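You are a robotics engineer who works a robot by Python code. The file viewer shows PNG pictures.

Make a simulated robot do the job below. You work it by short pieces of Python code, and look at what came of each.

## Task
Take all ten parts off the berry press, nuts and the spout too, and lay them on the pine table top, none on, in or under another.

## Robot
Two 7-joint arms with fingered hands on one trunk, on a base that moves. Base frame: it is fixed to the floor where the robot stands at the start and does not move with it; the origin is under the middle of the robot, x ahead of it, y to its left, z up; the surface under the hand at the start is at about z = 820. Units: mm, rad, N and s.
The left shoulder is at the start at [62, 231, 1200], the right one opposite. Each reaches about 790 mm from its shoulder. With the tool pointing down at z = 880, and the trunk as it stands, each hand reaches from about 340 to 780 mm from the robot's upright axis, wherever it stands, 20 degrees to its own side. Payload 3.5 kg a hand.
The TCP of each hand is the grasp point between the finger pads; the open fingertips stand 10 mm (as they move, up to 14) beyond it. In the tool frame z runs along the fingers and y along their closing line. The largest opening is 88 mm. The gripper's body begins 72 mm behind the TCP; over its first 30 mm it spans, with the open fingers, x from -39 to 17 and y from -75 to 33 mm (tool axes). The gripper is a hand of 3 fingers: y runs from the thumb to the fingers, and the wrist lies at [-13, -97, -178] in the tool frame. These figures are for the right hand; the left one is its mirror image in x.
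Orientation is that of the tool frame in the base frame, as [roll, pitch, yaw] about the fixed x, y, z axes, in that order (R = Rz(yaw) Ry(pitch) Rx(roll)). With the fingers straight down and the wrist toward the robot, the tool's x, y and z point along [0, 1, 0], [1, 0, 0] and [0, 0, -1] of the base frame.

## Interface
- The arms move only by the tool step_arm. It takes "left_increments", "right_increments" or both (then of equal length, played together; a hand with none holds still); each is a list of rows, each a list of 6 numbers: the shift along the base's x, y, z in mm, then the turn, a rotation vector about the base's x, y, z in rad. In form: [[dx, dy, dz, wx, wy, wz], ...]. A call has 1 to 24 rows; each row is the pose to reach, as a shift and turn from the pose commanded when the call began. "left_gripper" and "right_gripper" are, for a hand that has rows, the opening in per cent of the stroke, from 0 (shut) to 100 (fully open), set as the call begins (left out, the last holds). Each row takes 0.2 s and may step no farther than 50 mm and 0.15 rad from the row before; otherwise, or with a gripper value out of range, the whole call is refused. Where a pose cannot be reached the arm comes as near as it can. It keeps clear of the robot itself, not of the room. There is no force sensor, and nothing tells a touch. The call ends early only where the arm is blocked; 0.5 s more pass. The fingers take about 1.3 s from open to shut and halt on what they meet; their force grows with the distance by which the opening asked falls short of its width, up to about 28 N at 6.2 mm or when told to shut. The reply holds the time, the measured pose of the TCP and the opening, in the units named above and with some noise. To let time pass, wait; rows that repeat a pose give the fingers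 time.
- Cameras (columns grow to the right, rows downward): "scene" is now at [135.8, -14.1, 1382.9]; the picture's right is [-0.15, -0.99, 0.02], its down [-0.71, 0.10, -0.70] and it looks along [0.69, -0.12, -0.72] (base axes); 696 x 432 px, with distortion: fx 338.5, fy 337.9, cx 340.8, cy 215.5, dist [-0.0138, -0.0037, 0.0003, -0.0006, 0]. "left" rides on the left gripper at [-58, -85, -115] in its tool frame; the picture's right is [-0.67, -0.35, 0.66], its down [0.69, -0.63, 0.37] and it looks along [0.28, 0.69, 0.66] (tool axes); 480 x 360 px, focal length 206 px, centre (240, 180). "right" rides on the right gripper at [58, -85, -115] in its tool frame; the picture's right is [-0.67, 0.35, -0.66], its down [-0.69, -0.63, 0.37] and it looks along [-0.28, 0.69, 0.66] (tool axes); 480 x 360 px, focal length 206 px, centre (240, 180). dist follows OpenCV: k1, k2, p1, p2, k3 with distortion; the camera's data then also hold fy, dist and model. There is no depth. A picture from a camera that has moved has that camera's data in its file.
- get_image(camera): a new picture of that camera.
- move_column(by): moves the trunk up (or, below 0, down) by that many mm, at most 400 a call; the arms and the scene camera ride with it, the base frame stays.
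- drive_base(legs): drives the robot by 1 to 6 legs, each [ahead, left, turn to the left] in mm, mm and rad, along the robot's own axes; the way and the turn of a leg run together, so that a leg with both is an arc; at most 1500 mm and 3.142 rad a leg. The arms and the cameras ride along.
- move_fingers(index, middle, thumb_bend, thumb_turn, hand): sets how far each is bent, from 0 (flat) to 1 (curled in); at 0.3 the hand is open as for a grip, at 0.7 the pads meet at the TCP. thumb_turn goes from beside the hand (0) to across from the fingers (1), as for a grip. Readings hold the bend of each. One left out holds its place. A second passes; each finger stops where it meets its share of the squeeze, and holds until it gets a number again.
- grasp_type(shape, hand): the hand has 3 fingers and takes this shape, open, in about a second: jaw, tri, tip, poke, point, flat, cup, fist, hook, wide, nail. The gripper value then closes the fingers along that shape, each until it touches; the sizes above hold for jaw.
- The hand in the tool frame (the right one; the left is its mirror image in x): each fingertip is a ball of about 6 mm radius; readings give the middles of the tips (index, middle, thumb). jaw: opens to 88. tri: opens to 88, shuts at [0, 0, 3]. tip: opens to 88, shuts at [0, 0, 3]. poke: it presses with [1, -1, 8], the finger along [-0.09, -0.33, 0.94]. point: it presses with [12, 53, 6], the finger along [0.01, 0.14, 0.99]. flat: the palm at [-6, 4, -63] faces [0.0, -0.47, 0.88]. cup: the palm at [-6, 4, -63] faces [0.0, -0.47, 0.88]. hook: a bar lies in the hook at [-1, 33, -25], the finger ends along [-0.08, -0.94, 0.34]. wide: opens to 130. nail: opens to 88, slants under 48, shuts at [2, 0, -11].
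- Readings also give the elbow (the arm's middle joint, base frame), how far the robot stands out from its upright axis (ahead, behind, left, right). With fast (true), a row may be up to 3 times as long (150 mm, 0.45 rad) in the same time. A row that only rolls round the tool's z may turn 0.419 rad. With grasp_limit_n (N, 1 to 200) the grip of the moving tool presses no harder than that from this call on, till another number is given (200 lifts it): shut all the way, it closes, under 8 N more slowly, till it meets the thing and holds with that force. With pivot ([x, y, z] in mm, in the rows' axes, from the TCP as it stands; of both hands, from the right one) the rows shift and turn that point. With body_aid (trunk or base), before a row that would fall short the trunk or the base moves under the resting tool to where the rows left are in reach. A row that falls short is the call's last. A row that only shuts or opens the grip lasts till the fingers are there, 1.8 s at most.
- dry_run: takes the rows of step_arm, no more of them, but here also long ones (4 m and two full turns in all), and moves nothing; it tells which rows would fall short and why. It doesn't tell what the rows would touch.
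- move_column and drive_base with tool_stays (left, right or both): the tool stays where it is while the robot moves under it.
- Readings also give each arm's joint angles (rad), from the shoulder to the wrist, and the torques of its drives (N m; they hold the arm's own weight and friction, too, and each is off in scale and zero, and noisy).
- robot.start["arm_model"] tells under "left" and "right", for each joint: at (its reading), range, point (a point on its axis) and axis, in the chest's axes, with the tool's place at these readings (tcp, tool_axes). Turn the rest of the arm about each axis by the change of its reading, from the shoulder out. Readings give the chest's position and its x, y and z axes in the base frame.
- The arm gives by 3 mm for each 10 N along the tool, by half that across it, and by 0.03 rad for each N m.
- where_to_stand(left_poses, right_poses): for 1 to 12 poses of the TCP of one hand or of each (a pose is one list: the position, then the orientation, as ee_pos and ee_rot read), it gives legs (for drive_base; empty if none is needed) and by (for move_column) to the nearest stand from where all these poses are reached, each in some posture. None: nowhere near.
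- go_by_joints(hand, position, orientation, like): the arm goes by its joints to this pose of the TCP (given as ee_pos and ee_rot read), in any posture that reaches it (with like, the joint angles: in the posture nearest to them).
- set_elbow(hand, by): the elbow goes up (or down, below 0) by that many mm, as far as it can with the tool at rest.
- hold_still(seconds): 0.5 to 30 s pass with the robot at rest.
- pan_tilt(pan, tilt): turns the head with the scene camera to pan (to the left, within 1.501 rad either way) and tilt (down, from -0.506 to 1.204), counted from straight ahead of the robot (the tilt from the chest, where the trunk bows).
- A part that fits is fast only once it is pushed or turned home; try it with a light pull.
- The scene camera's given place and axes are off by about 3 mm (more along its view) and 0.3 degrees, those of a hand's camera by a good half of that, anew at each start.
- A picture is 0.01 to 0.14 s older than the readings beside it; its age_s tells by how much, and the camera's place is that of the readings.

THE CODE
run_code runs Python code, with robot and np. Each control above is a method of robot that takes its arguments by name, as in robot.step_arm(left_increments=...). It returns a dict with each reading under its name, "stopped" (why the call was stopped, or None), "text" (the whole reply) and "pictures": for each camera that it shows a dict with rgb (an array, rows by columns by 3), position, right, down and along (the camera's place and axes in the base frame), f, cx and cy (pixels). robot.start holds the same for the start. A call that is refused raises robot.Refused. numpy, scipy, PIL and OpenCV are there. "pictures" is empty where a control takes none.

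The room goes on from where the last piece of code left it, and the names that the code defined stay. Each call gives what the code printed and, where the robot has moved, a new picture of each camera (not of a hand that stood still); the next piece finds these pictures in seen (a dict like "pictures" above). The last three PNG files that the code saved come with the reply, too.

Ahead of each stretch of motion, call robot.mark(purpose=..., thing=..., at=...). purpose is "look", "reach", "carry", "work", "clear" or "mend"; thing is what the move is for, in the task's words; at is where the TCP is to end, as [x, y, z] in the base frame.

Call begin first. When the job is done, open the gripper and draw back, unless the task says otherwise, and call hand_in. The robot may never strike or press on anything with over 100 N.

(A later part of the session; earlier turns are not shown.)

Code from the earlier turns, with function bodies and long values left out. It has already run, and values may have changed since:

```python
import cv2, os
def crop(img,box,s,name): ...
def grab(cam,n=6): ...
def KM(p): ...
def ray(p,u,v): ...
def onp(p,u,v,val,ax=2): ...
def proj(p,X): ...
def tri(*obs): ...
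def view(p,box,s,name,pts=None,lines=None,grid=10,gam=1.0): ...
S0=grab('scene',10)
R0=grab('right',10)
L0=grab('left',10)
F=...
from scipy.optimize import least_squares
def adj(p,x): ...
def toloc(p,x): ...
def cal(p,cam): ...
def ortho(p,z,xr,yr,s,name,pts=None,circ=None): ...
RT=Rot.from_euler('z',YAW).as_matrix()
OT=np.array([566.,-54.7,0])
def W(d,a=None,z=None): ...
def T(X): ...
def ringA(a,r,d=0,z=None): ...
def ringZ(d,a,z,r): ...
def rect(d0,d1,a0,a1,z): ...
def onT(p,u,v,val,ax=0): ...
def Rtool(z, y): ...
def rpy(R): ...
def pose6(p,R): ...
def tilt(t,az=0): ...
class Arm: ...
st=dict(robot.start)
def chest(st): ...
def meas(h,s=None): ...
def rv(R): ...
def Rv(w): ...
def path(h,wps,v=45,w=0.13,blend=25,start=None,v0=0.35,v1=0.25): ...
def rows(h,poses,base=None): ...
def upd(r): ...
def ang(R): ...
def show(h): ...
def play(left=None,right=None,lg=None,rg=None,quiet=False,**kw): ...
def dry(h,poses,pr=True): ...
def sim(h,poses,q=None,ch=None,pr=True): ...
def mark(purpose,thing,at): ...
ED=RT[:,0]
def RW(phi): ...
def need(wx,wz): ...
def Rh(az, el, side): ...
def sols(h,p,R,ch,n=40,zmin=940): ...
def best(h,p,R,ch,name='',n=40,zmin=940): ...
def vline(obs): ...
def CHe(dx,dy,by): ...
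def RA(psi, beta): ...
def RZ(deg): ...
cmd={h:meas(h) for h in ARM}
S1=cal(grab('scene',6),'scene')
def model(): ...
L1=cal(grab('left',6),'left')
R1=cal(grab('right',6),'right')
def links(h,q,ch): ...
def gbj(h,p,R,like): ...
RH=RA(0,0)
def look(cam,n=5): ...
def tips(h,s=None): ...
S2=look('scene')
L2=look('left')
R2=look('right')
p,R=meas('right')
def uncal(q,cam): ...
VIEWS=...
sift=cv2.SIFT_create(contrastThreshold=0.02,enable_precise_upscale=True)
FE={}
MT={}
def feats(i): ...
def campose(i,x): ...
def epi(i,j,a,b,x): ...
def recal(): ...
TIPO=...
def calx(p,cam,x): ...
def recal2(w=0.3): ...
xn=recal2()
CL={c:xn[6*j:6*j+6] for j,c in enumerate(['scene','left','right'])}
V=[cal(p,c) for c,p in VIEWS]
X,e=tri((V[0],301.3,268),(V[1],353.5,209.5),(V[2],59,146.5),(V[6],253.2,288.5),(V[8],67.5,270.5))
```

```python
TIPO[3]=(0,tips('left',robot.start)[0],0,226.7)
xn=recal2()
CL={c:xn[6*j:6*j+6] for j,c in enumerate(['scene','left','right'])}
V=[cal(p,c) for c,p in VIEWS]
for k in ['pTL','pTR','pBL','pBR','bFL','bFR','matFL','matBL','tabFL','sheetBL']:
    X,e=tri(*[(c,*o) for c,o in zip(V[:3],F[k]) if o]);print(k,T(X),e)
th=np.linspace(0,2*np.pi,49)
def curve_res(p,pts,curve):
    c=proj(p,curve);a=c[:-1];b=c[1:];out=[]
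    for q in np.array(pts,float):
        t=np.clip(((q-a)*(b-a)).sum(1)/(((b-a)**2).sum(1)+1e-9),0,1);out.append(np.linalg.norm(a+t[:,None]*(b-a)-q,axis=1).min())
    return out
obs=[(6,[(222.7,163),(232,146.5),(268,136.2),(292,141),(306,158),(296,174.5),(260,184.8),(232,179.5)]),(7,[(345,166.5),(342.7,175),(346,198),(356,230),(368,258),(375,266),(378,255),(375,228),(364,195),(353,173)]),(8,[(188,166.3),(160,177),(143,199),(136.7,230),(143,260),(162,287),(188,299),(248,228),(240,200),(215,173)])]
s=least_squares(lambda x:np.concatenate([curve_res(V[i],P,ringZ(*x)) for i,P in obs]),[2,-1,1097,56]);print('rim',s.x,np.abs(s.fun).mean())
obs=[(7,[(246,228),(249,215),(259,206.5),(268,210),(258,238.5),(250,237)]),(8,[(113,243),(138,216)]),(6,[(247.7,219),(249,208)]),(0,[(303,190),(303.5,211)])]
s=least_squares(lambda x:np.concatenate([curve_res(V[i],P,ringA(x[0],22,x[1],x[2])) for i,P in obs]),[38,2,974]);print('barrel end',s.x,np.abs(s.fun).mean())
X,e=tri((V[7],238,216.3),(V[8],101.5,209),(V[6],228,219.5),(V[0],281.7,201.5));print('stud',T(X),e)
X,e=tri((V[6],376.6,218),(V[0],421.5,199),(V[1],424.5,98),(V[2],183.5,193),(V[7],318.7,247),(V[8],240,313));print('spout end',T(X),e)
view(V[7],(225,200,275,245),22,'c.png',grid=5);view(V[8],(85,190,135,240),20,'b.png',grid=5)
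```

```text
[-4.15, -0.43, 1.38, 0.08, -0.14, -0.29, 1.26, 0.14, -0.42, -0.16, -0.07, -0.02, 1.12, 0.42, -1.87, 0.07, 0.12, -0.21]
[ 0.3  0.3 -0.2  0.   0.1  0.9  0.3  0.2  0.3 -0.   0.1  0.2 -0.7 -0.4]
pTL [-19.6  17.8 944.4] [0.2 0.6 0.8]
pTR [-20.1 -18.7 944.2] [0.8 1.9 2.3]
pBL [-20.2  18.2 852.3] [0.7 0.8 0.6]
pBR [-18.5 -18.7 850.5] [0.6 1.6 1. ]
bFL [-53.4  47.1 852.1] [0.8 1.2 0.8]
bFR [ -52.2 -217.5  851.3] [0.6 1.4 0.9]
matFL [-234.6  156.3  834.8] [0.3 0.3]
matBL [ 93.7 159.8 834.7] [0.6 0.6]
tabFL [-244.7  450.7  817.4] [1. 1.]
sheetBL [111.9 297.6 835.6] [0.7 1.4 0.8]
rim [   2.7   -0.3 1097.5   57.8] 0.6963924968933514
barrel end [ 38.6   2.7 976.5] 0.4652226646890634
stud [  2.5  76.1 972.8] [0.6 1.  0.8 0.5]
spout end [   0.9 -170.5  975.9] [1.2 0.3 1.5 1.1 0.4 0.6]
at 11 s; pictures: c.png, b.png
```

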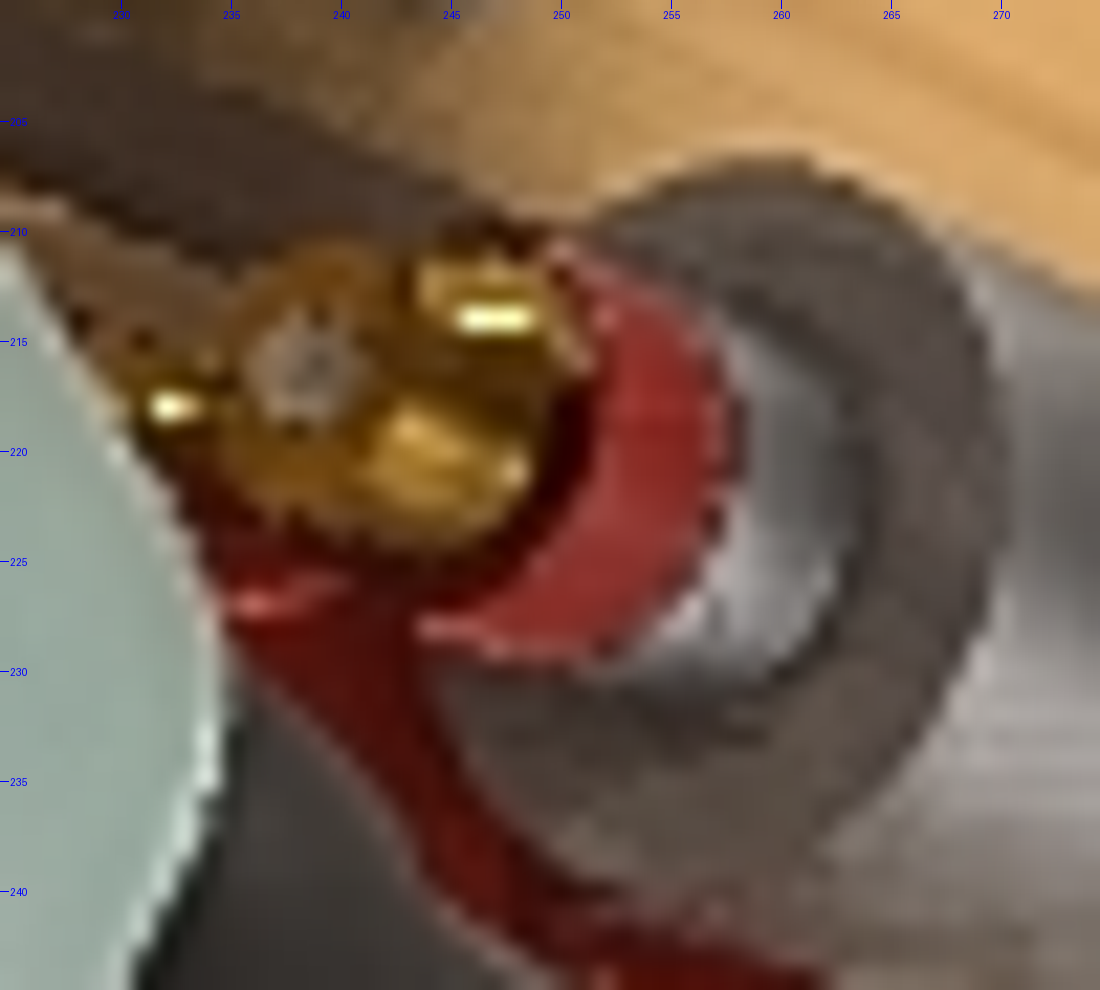

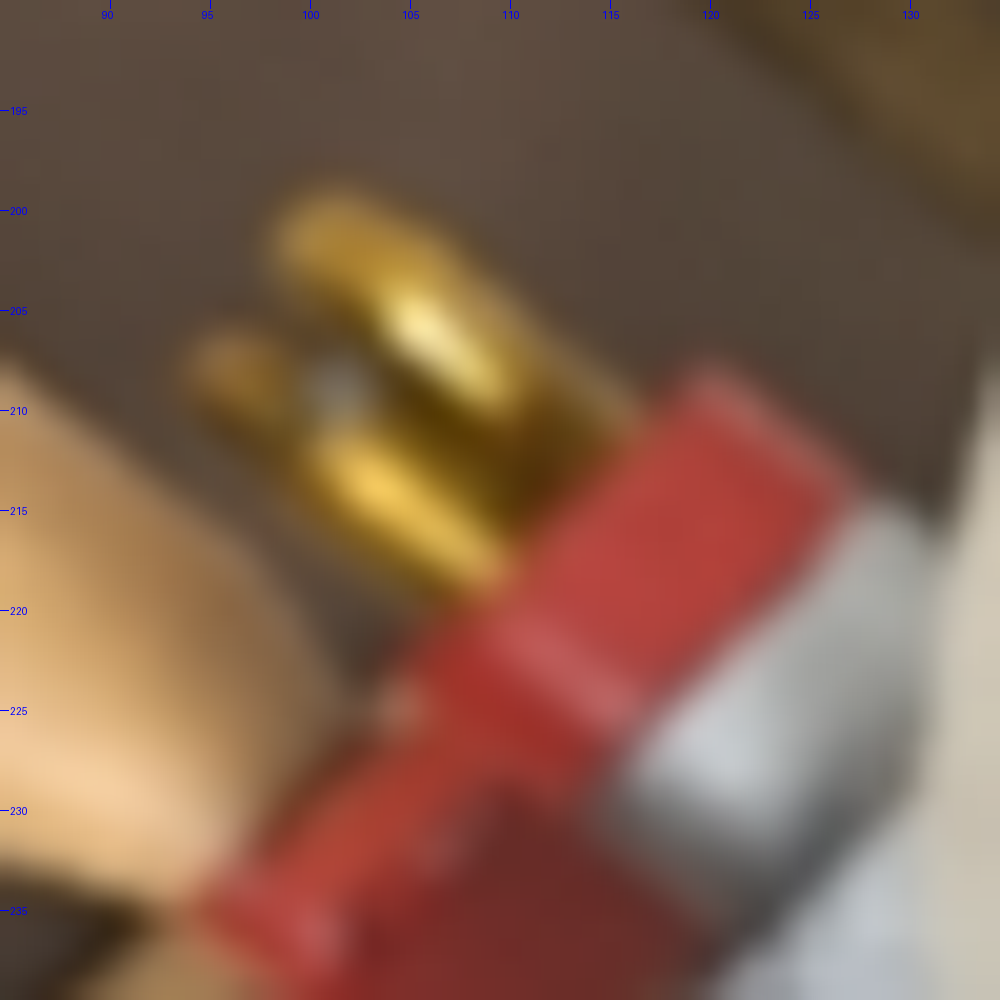

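```python
OT=OT+2*ED
mark('reach','hopper',W(0.5,0,1082))
w=path('right',[(W(0.5,0,1115),RH),(W(0.5,0,1082),RH)],v=25)
play(right=w)
play(right=[cmd['right']],rg=0,grasp_limit_n=16)
print(st['right_fingertips'],st['right_bend'],[T(x) for x in tips('right')],st['right_joint torques'])
```

```text
right T [   1.6    0.3 1082.4] err [1.1 0.3 0.4] rot err [-0.2 -0.  -0. ] grip 130.0 q [1.9, 0.53, -1.37, 1.52, -2.52, 1.81, -2.17] elbow [-147.5 -295.7 1267.5] t 12.4
right T [   1.5    0.3 1082.8] err [1.  0.3 0.8] rot err [-0.2 -0.  -0. ] grip 119.3 q [1.89, 0.53, -1.37, 1.52, -2.52, 1.81, -2.17] elbow [-147.5 -295.7 1267.5] t 13.5
[[5.4, 62.6, -6.4], [-8.5, 62.2, -3.3], [0.2, -70.1, -10.6]] [0.21, 0.23, 0.0, 1.0] [array([  64.1,    5.7, 1089.2]), array([  63.7,   -8.2, 1086.2]), array([ -68.6,    0.5, 1093.4])] [12.44, 6.5, 3.63, -1.91, -0.16, 0.1, -0.13]
at 14 s; pictures: scene, right
```

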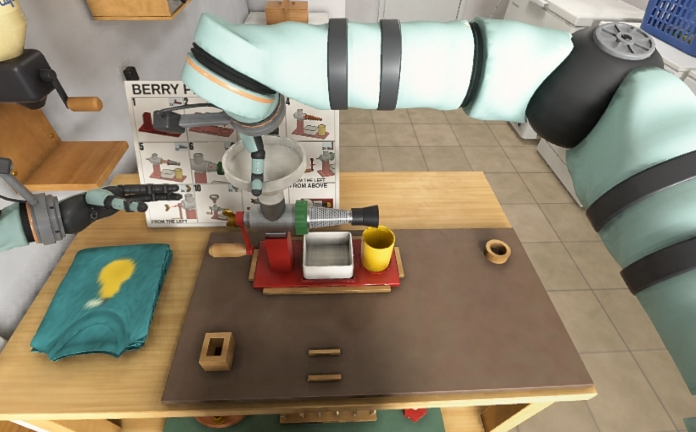

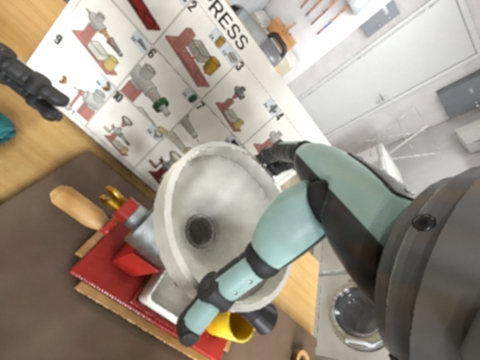

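```python
def model(hop=True):
    l=[ringA(a,r) for a,r in [(38.5,22),(-37,28.5),(-55.5,28.5),(-56,18),(-121,11),(-126,14),(-146,14),(-170.5,19),(50,11),(62,11)]]
    if hop: l+=[ringZ(.5,0,1097.5,57.5),ringZ(.5,0,1081,57.5)]
    l+=[ringZ(0,0,1023,19),ringZ(0,-179,921,28.5),rect(-41,41,-129,-43,888),rect(-54,52,-218,47,850),rect(-236,91,-494,158,835),rect(-246,311,-503,451,820)]
    return l
S3=look('scene');L3=look('left');R3=look('right');show('right');print(st['right_fingertips'],st['right_bend'])
view(S3,(200,110,330,220),9,'a.png',lines=model(),pts=tips('right'))
view(R3,(140,130,320,360),5,'b.png',lines=model(),pts=tips('right'))
view(L3,(310,120,480,320),6,'c.png',lines=model(),pts=tips('right'))
```

```text
right T [   1.5    0.3 1082.8] err [1.  0.3 0.8] rot err [-0.2 -0.  -0. ] grip 119.3 q [1.89, 0.53, -1.37, 1.52, -2.52, 1.81, -2.17] elbow [-147.5 -295.7 1267.5] t 13.5
[[5.4, 62.6, -6.4], [-8.5, 62.2, -3.3], [0.2, -70.1, -10.6]] [0.21, 0.23, 0.0, 1.0]
at 14 s; pictures: a.png, b.png, c.png
```

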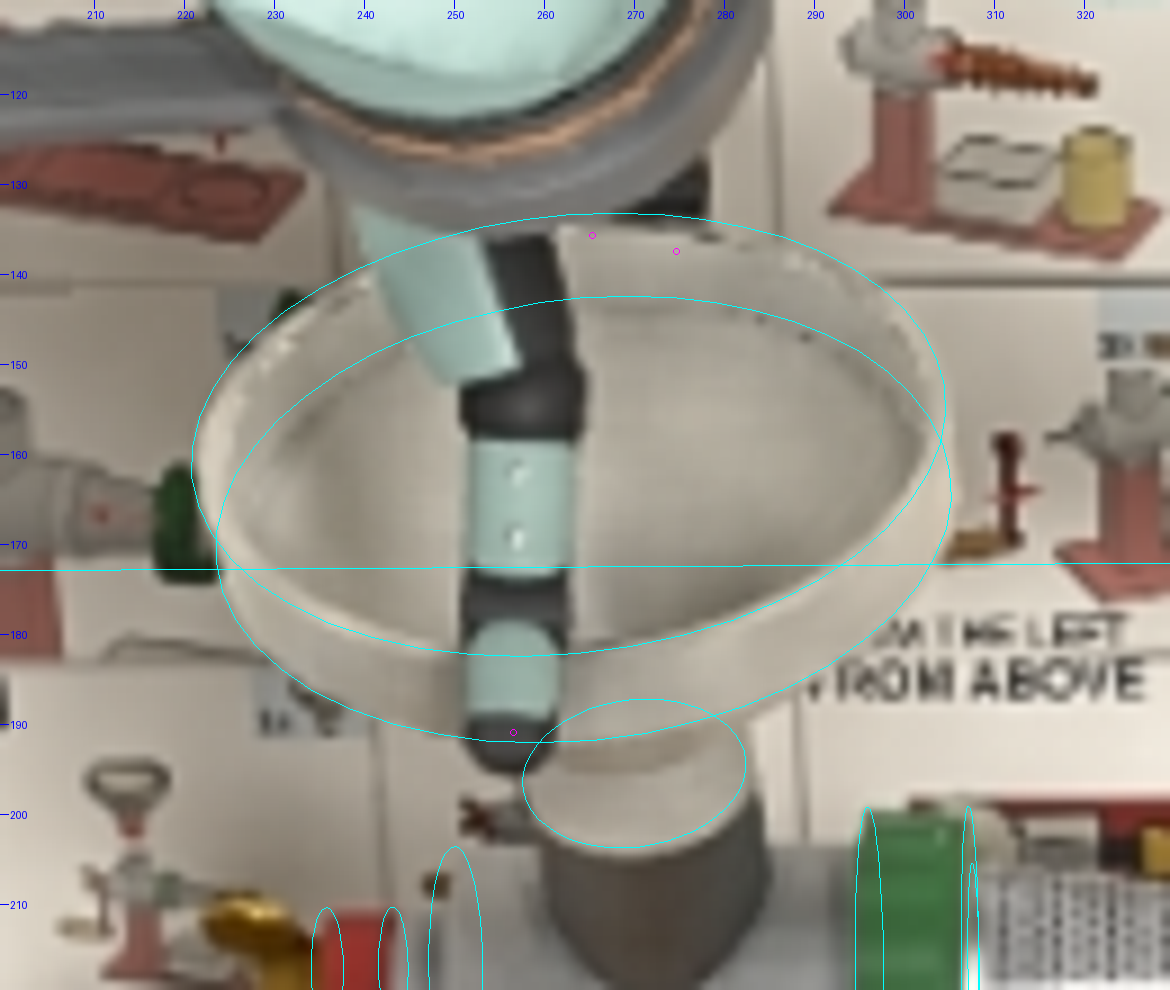

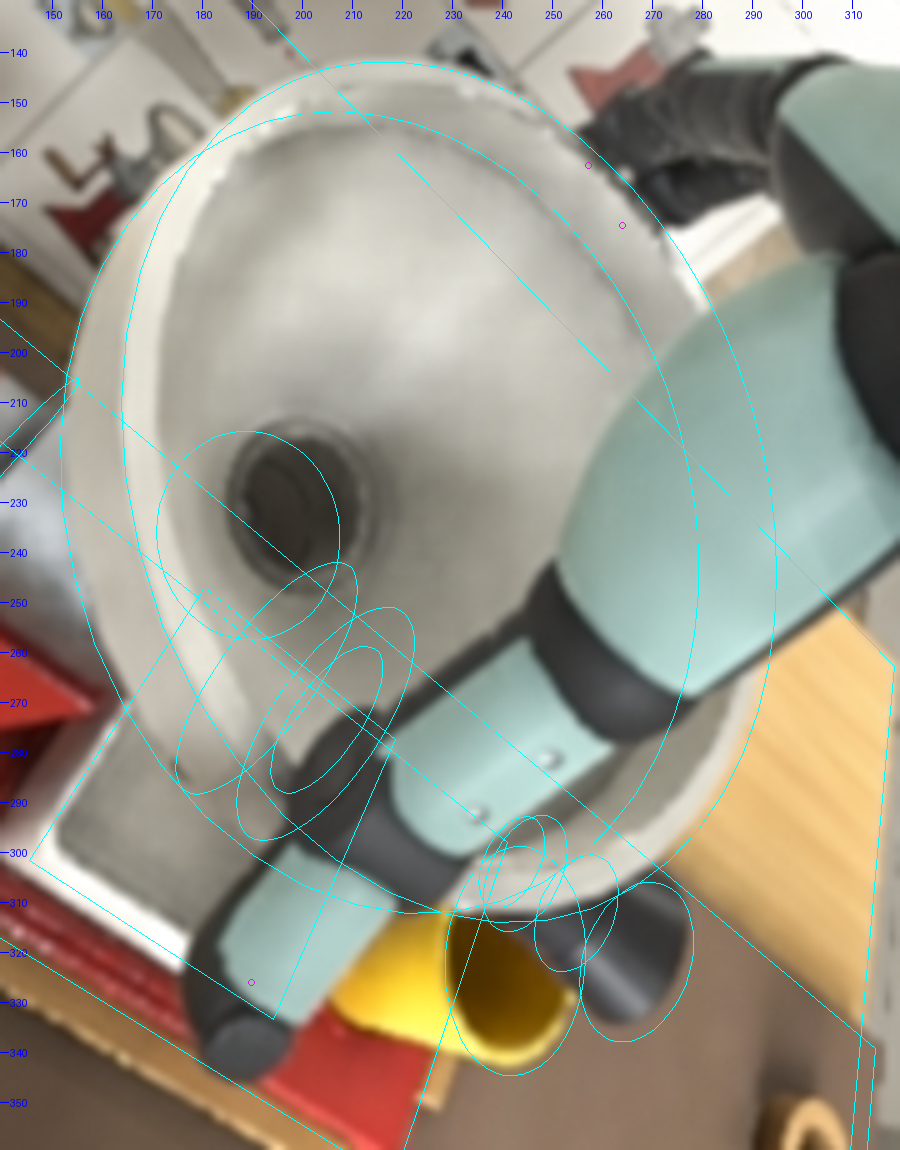

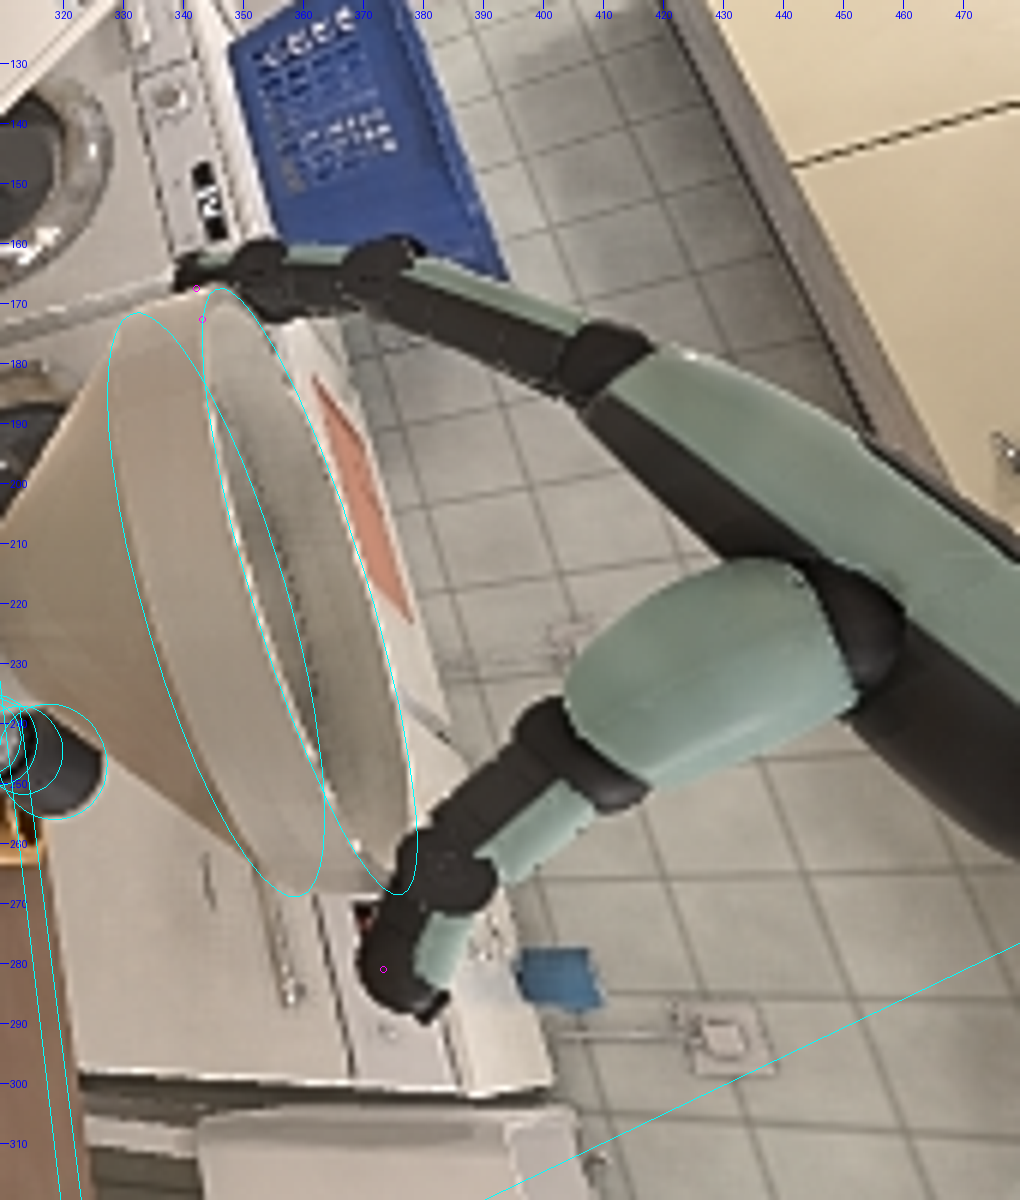

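```python
for n,(u,v),a in [('th tip',(373.3,281),0),('th pad1',(370,276),0),('th pad2',(375.5,265),0),('th IP',(384,265),0),('th MCP',(404,246),0),('f tip',(342,165),5.7),('f DIP',(353,165),5.7),('f PIP',(372,165),7),('f MCP',(411,180),10)]: print(n,onT(L3,u,v,a,1))
view(L3,(325,145,425,300),8,'c.png',lines=model()[10:12],pts=tips('right'),gam=.6)
view(L3,(0,100,330,330),4,'a.png',pts=tips('left'),gam=.7)
```

```text
th tip [ -68.6    0.  1093.2]
th pad1 [ -64.     0.  1091.3]
th pad2 [ -53.6    0.  1098.6]
th IP [ -53.8    0.  1106.1]
th MCP [ -36.9    0.  1127.2]
f tip [  68.     5.7 1089.6]
f DIP [  63.4    5.7 1102.1]
f PIP [  55.4    7.  1121.7]
f MCP [  25.2   10.  1150.7]
at 14 s; pictures: c.png, a.png
```

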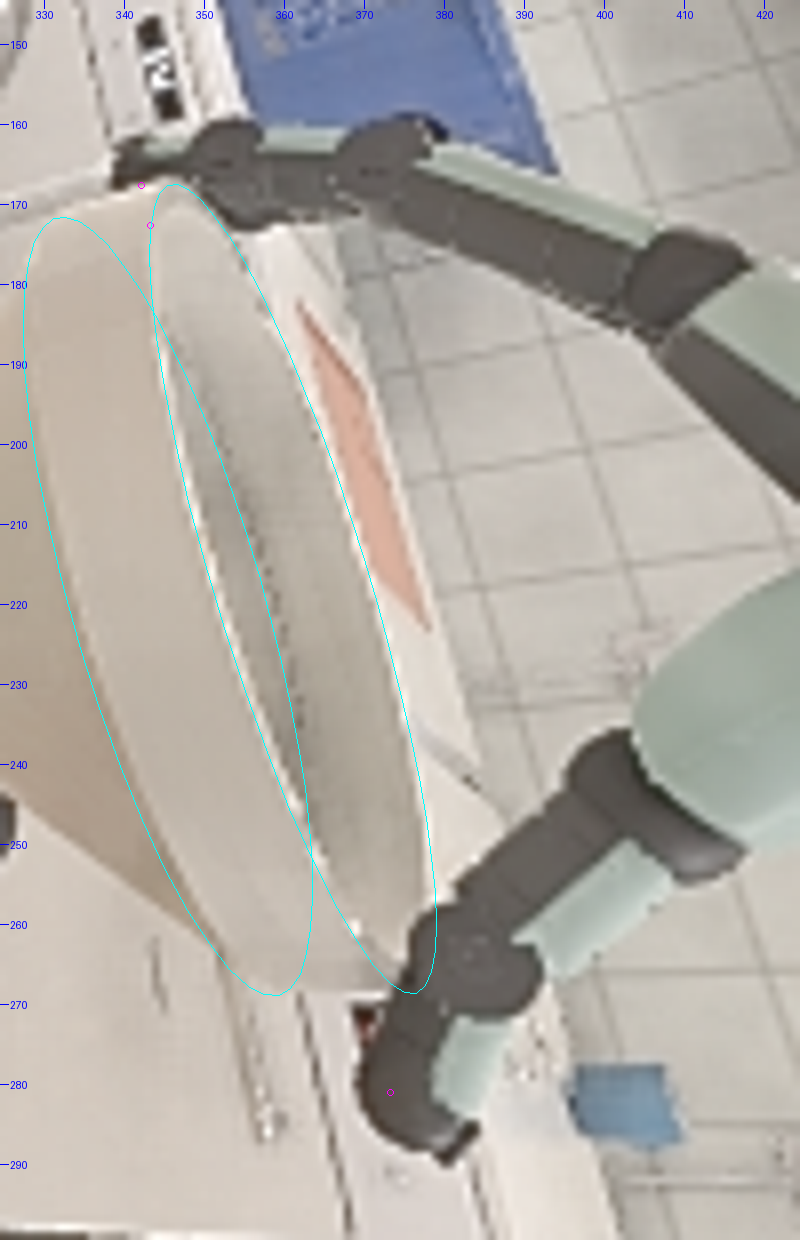

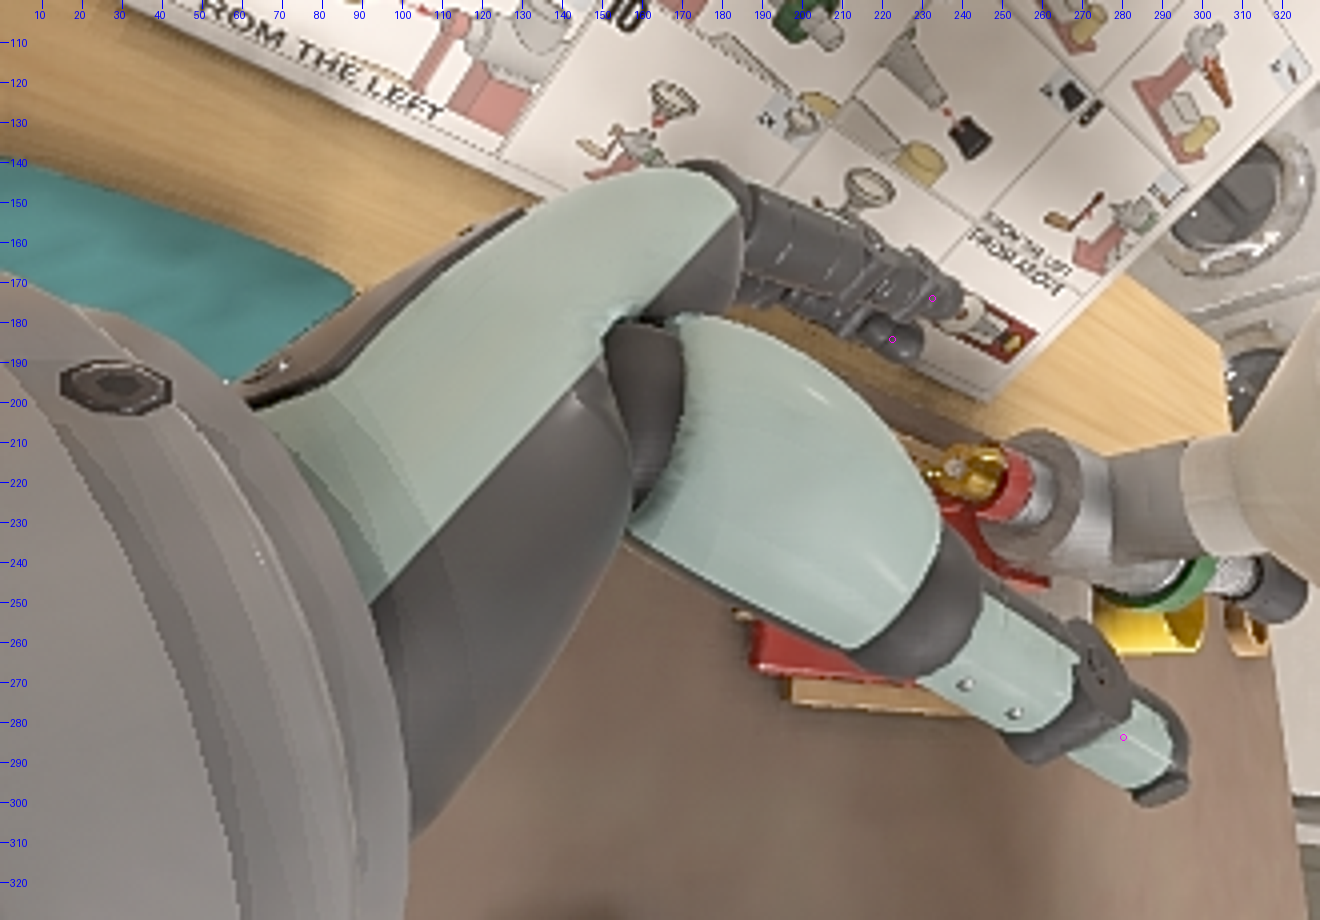

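```python
mark('mend','hopper',W(-55.3,0,1089.5))
play(right=path('right',[(W(-3,0,1095),RH),(W(-30,0,1120),RH)],v=25),rg=100)
r=upd(robot.grasp_type(shape='jaw',hand='right'))
mark('reach','hopper',W(-55.3,0,1089.5))
w=path('right',[(W(-56,0,1116),RH),(W(-56,0,1089.5),RH)],v=14,blend=16)
print(len(w));play(right=w,rg=35)
play(right=[cmd['right']],rg=0,grasp_limit_n=200)
print(st['right_fingertips'],st['right_bend'],[T(x) for x in tips('right')],st['right_joint torques'])
L3=look('left');view(L3,(310,120,480,320),6,'c.png',lines=model(),pts=tips('right'),gam=.7)
```

```text
right T [ -30.1    0.5 1121.7] err [-0.1  0.5  1.7] rot err [-0.2 -0.  -0. ] grip 129.8 q [1.99, 0.56, -1.36, 1.61, -2.47, 1.89, -2.16] elbow [-157.3 -300.5 1297.2] t 14.8
6
right T [ -53.3    1.8 1088.3] err [ 2.7  1.8 -1.2] rot err [-0.2 -0.  -0. ] grip 28.9 q [1.95, 0.55, -1.39, 1.72, -2.51, 1.89, -2.04] elbow [-155.  -300.5 1288.4] t 17.5
right T [ -52.4    2.1 1089.8] err [3.6 2.1 0.3] rot err [-0.3 -0.1 -0. ] grip 0.3 q [1.96, 0.55, -1.39, 1.72, -2.51, 1.9, -2.04] elbow [-154.6 -299.1 1288.8] t 19.3
[[5.2, 2.9, 4.2], [-6.3, 3.6, 2.8], [1.1, -6.1, 1.9]] [0.7, 0.71, 0.69, 1.0] [array([ -49.5,    7.3, 1085.6]), array([ -48.8,   -4.2, 1087. ]), array([ -58.5,    3.2, 1087.9])] [12.14, 5.71, 3.96, -1.88, -0.41, -0.03, -0.07]
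at 19 s; pictures: scene, right, c.png
```

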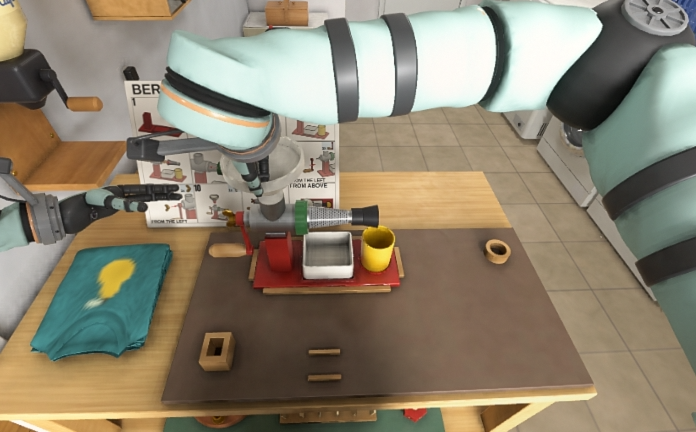

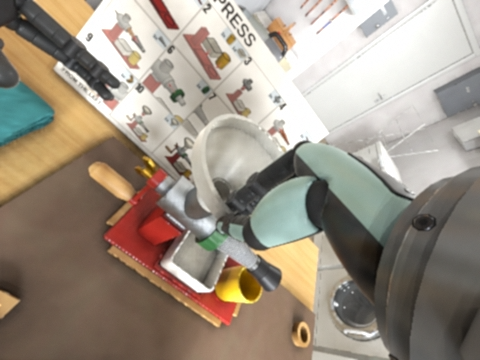

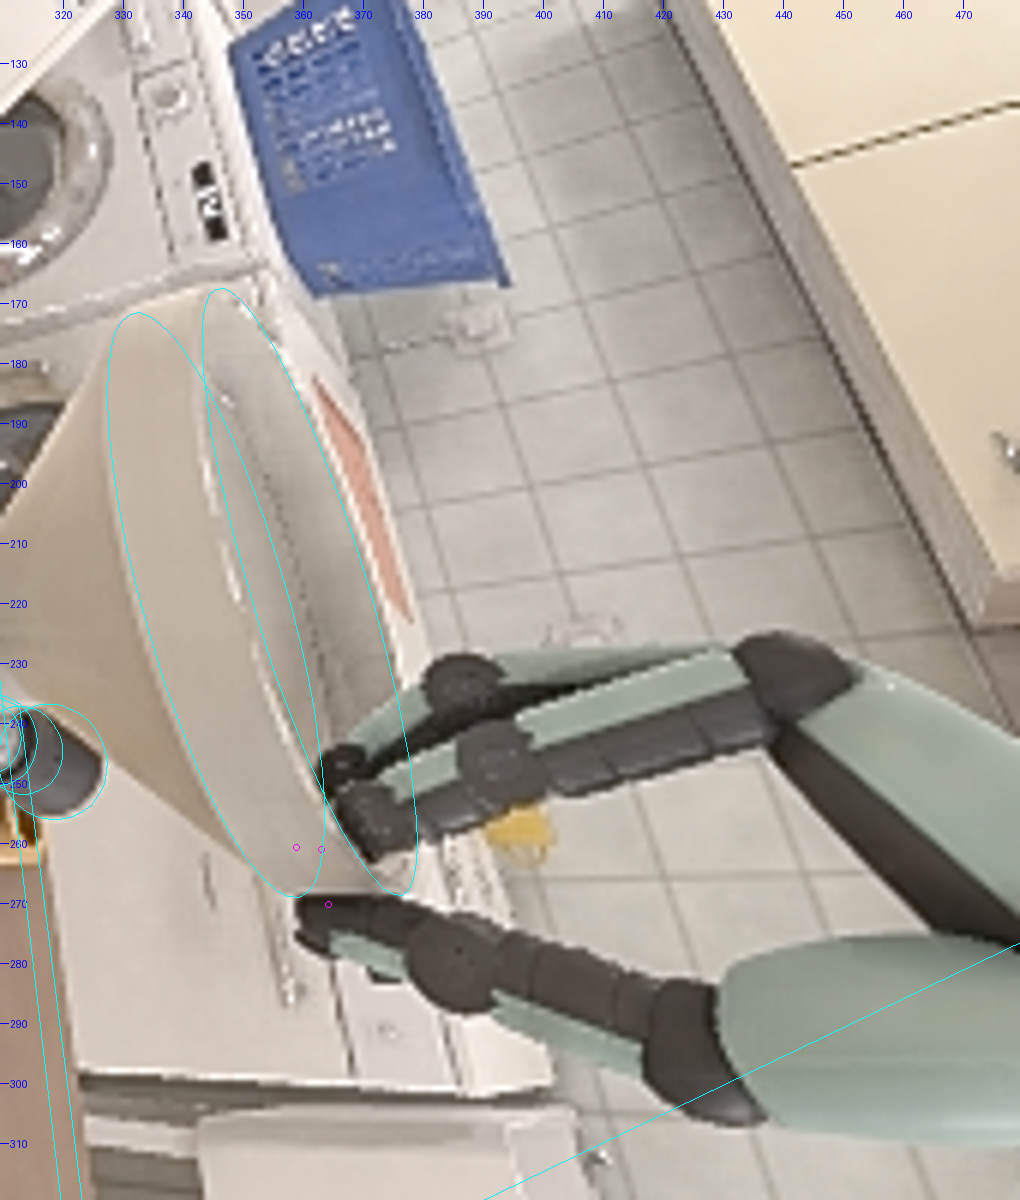

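```python
def shift(h,v,n,R=None):
    p,R0_=cmd[h]; return [(p+RT@np.array(v,float)*k/n,R0_) for k in range(1,n+1)]
mark('work','hopper',W(-55,0,1135))
play(right=shift('right',[0,0,12],4))
print(st['right_fingertips'],st['right_joint torques'])
L3=look('left');view(L3,(220,140,440,320),6,'c.png',lines=model(),pts=tips('right'),gam=.7)
```

```text
right T [ -54.5    1.  1100. ] err [ 1.5  1.  -1.5] rot err [-0.3 -0.1 -0. ] grip 0.3 q [1.98, 0.56, -1.38, 1.72, -2.49, 1.9, -2.06] elbow [-154.8 -298.9 1296.1] t 20.5
[[5.2, 2.9, 4.2], [-10.4, 3.7, 2.9], [-0.5, -7.3, 1.9]] [12.21, 6.1, 4.57, -1.79, -0.33, -0.01, -0.05]
at 21 s; pictures: scene, right, c.png
```

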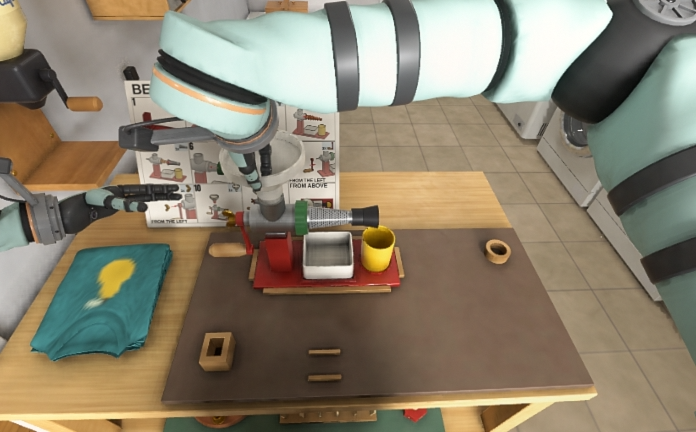

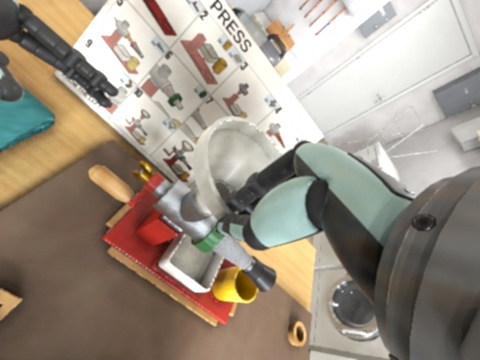

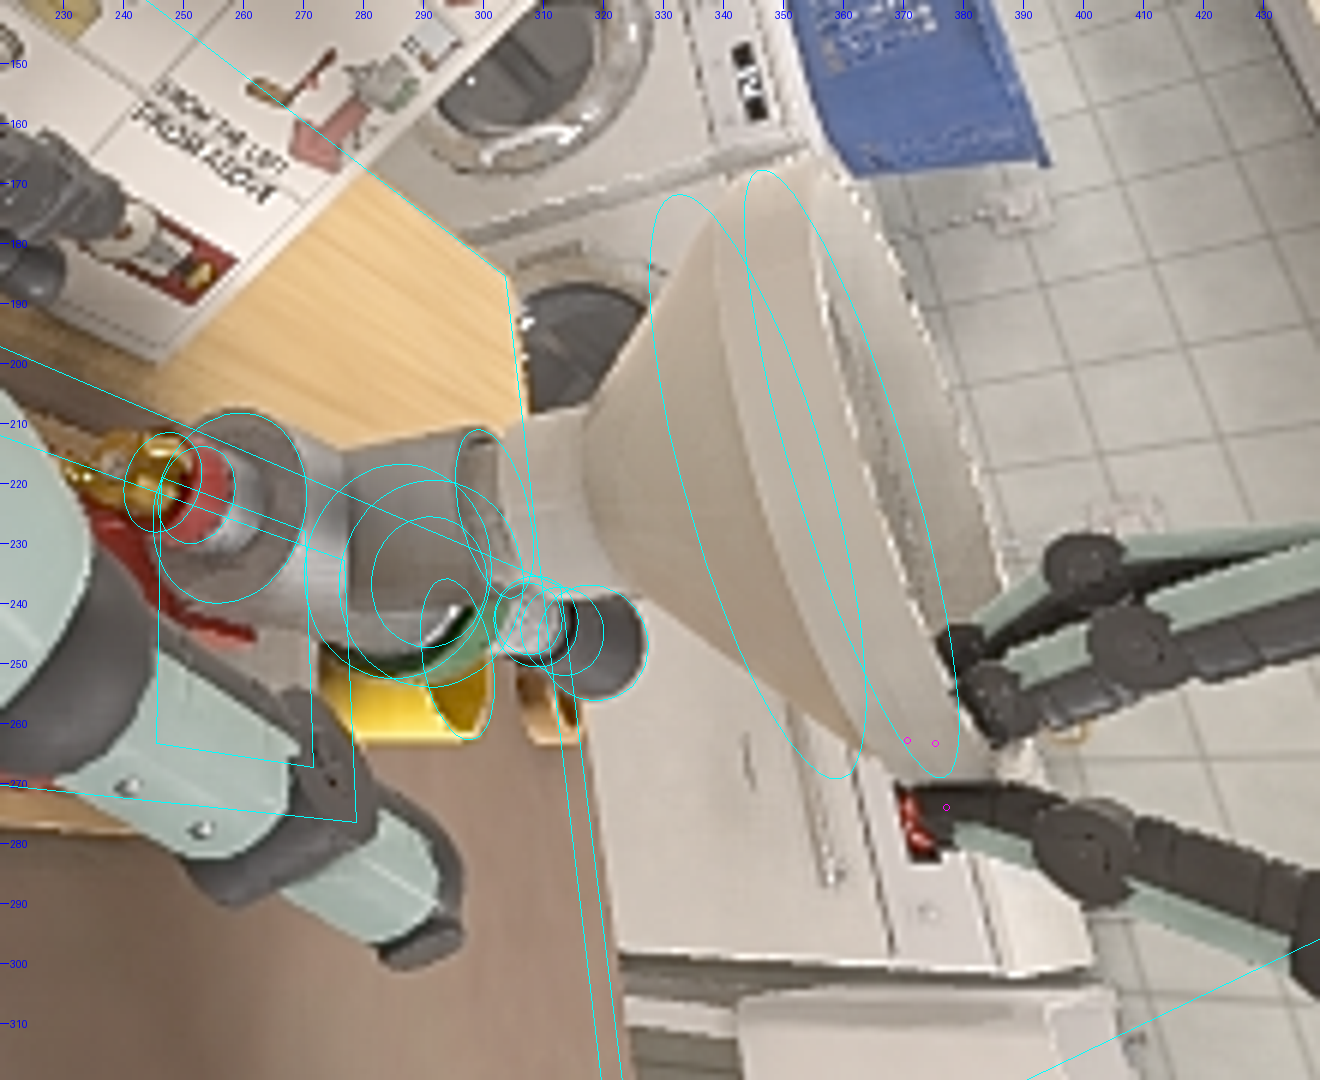

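```python
play(right=path('right',[(cmd['right'][0]+[0,0,38],cmd['right'][1])],v=12))
L4=look('left');S4=look('scene');R4=look('right');print(st['right_fingertips'])
view(L4,(260,130,480,320),6,'c.png',lines=model(False),pts=tips('right'),gam=.7)
view(S4,(190,80,340,240),7,'a.png',lines=model(False),pts=tips('right'))
```

```text
right T [ -55.1    2.2 1139.6] err [0.9 2.2 0.1] rot err [-0.3  0.  -0. ] grip 0.3 q [2.03, 0.57, -1.33, 1.67, -2.46, 1.95, -2.14] elbow [-162.5 -298.1 1314.3] t 22.0
[[5.2, 2.9, 4.2], [-7.9, 5.0, 3.1], [0.3, -5.4, 1.8]]
at 22 s; pictures: scene, right, c.png, a.png
```

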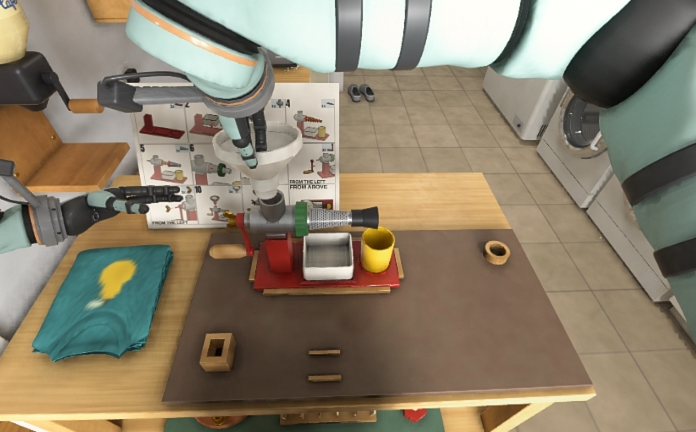

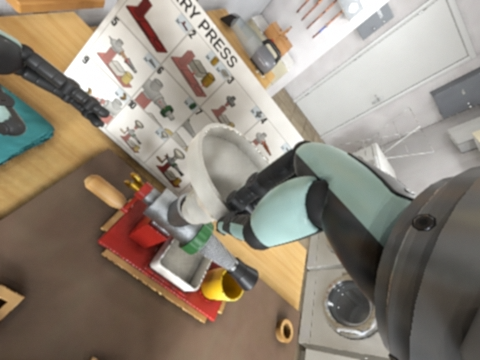

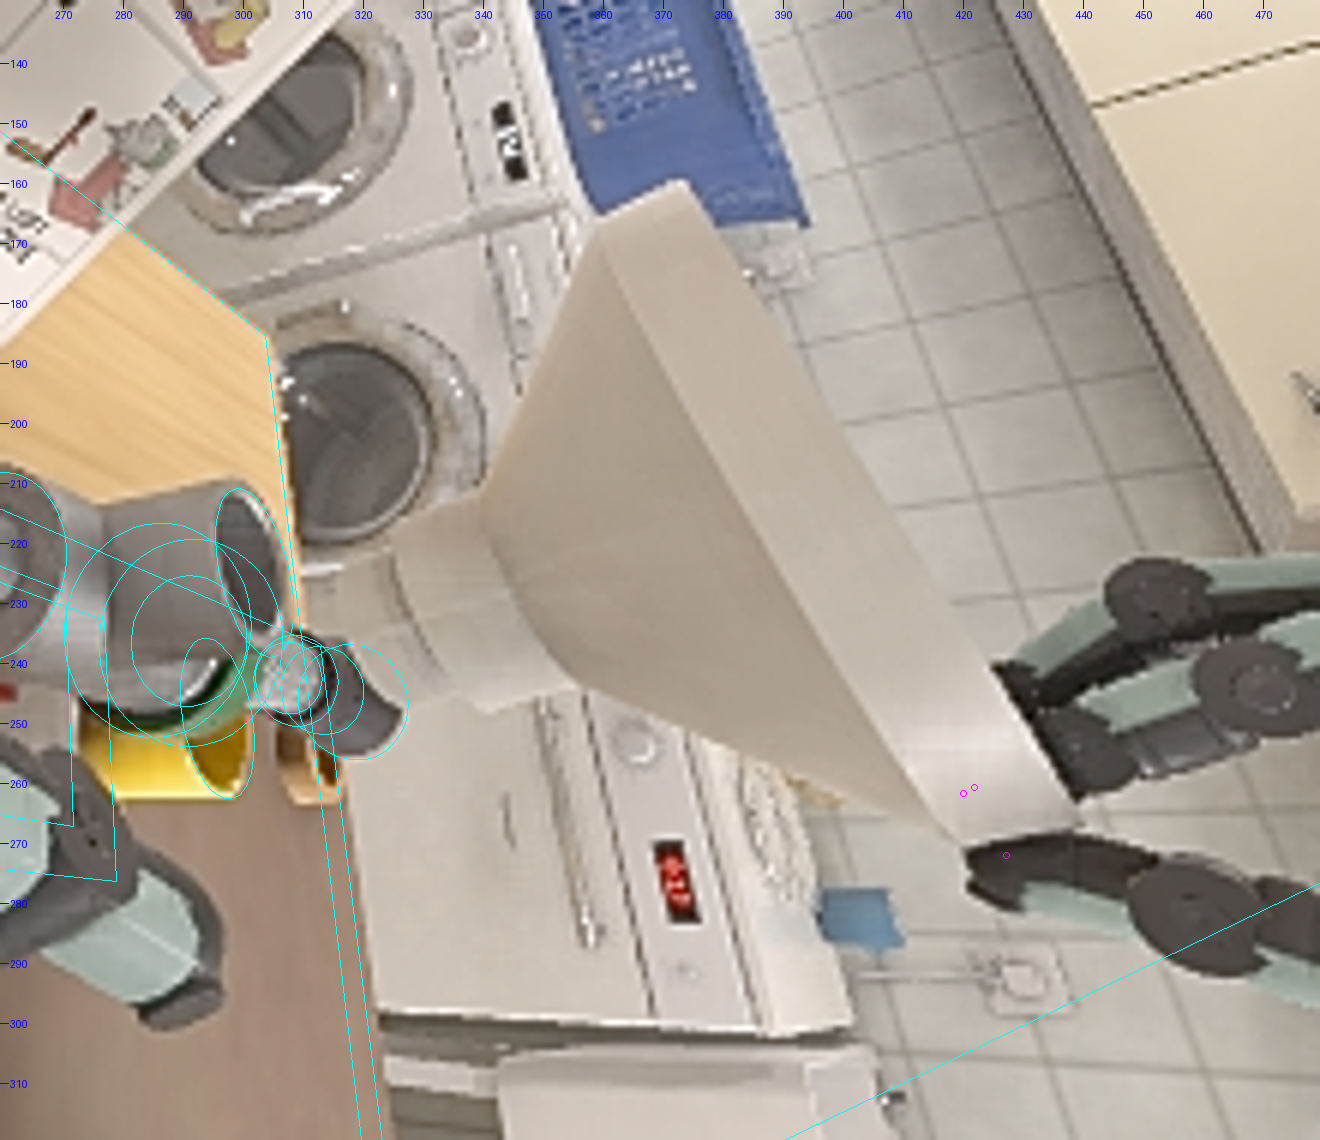

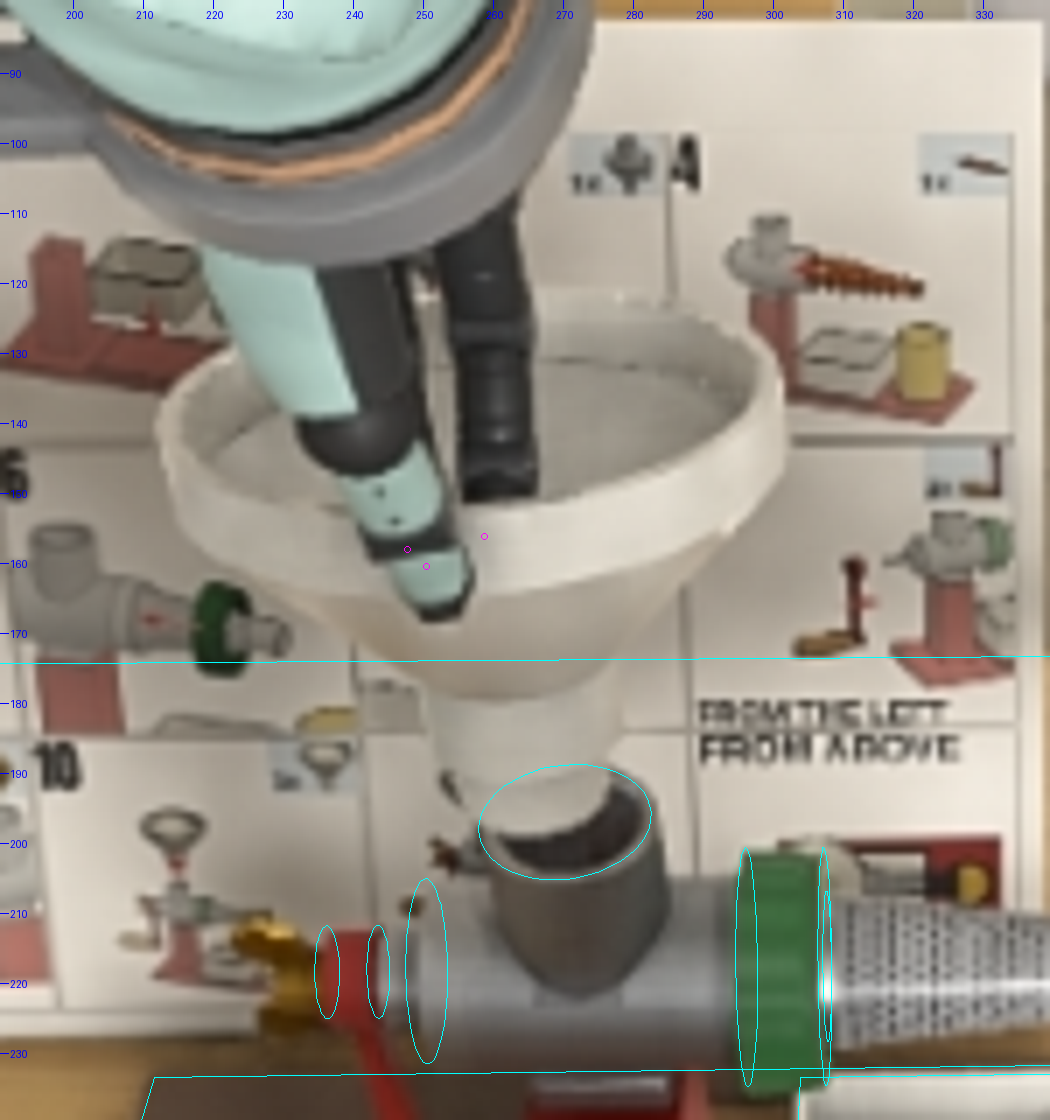

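```python
for n,(u,v) in dict(rimFar=(373,159.5),bandFar=(358,166),bandNear=(420,271),rimNear=(437,268),coneFar=(340,211),coneNear=(357,245),colFar=(325,217),colNear=(340,248),stemFar=(308,225),stemNear=(323,250)).items(): print(n,onT(L4,u,v,2,1))
def rev(o,ax,prof):
    ax=np.array(ax,float)/np.linalg.norm(ax);e1=np.cross(ax,[.3,.5,.81]);e1/=np.linalg.norm(e1);e2=np.cross(ax,e1)
    return [o+ax*h+r*(np.outer(np.cos(th),e1)+np.outer(np.sin(th),e2)) for h,r in prof]
HOP=[(0,57.5),(16.5,57.5),(56,18.5),(74.5,18.5),(74.5,15.3),(93,15.3)]
def hull_res(p,pts,curves):
    uv=proj(p,np.concatenate(curves)).astype(np.float32);H=cv2.convexHull(uv)
    return [cv2.pointPolygonTest(H,(float(u),float(v)),True) for u,v in pts]
def hopc(x): return rev(W(x[:3]),RT@[x[3],x[4],-1],HOP)
def rs(x):
    c=hopc(x)
    return np.r_[hull_res(L4,[(373,159.5),(365,162.5),(400,204),(424,241),(430,269),(420,271),(358,166)],c[:2]),hull_res(L4,[(333,214),(348,246.5)],c[2:4]),hull_res(L4,[(349,190),(385,256.5)],c[1:3]),
      hull_res(S4,[(211.5,142),(301.5,140),(270,120.5),(290,125),(222,129),(215,155)],c[:2]),hull_res(S4,[(251,184),(277.5,184)],c[2:4]),hull_res(S4,[(264,199)],c[4:6])]
s=least_squares(rs,[3,2,1135,-.2,0],diff_step=1e-3,x_scale=[1,1,1,.02,.02]);print(s.x.round(3).tolist(),np.abs(s.fun).mean())
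p,R=meas('right');ho=R.T@(W(s.x[:3])-p);ha=R.T@(RT@[s.x[3],s.x[4],-1]);ha/=np.linalg.norm(ha);print(ho,ha.round(3).tolist())
view(L4,(260,130,480,320),5,'c.png',lines=hopc(s.x),gam=.7);view(S4,(190,80,340,240),6,'a.png',lines=hopc(s.x))
```

```text
rimFar [  65.1    2.  1123.5]
bandFar [  62.2    2.  1106.3]
bandNear [ -59.6    2.  1132.9]
rimNear [ -57.3    2.  1145.3]
coneFar [   9.    2. 1075.]
coneNear [ -32.5    2.  1085.6]
colFar [   4.7    2.  1055.8]
colNear [ -34.3    2.  1067.2]
stemFar [  -2.2    2.  1032.1]
stemNear [ -35.2    2.  1047.2]
[-0.232, 3.583, 1135.604, -0.206, -0.02] 0.5799969414710515
[ 1.4 54.8  4. ] [-0.014, -0.202, 0.979]
at 22 s; pictures: c.png, a.png
```

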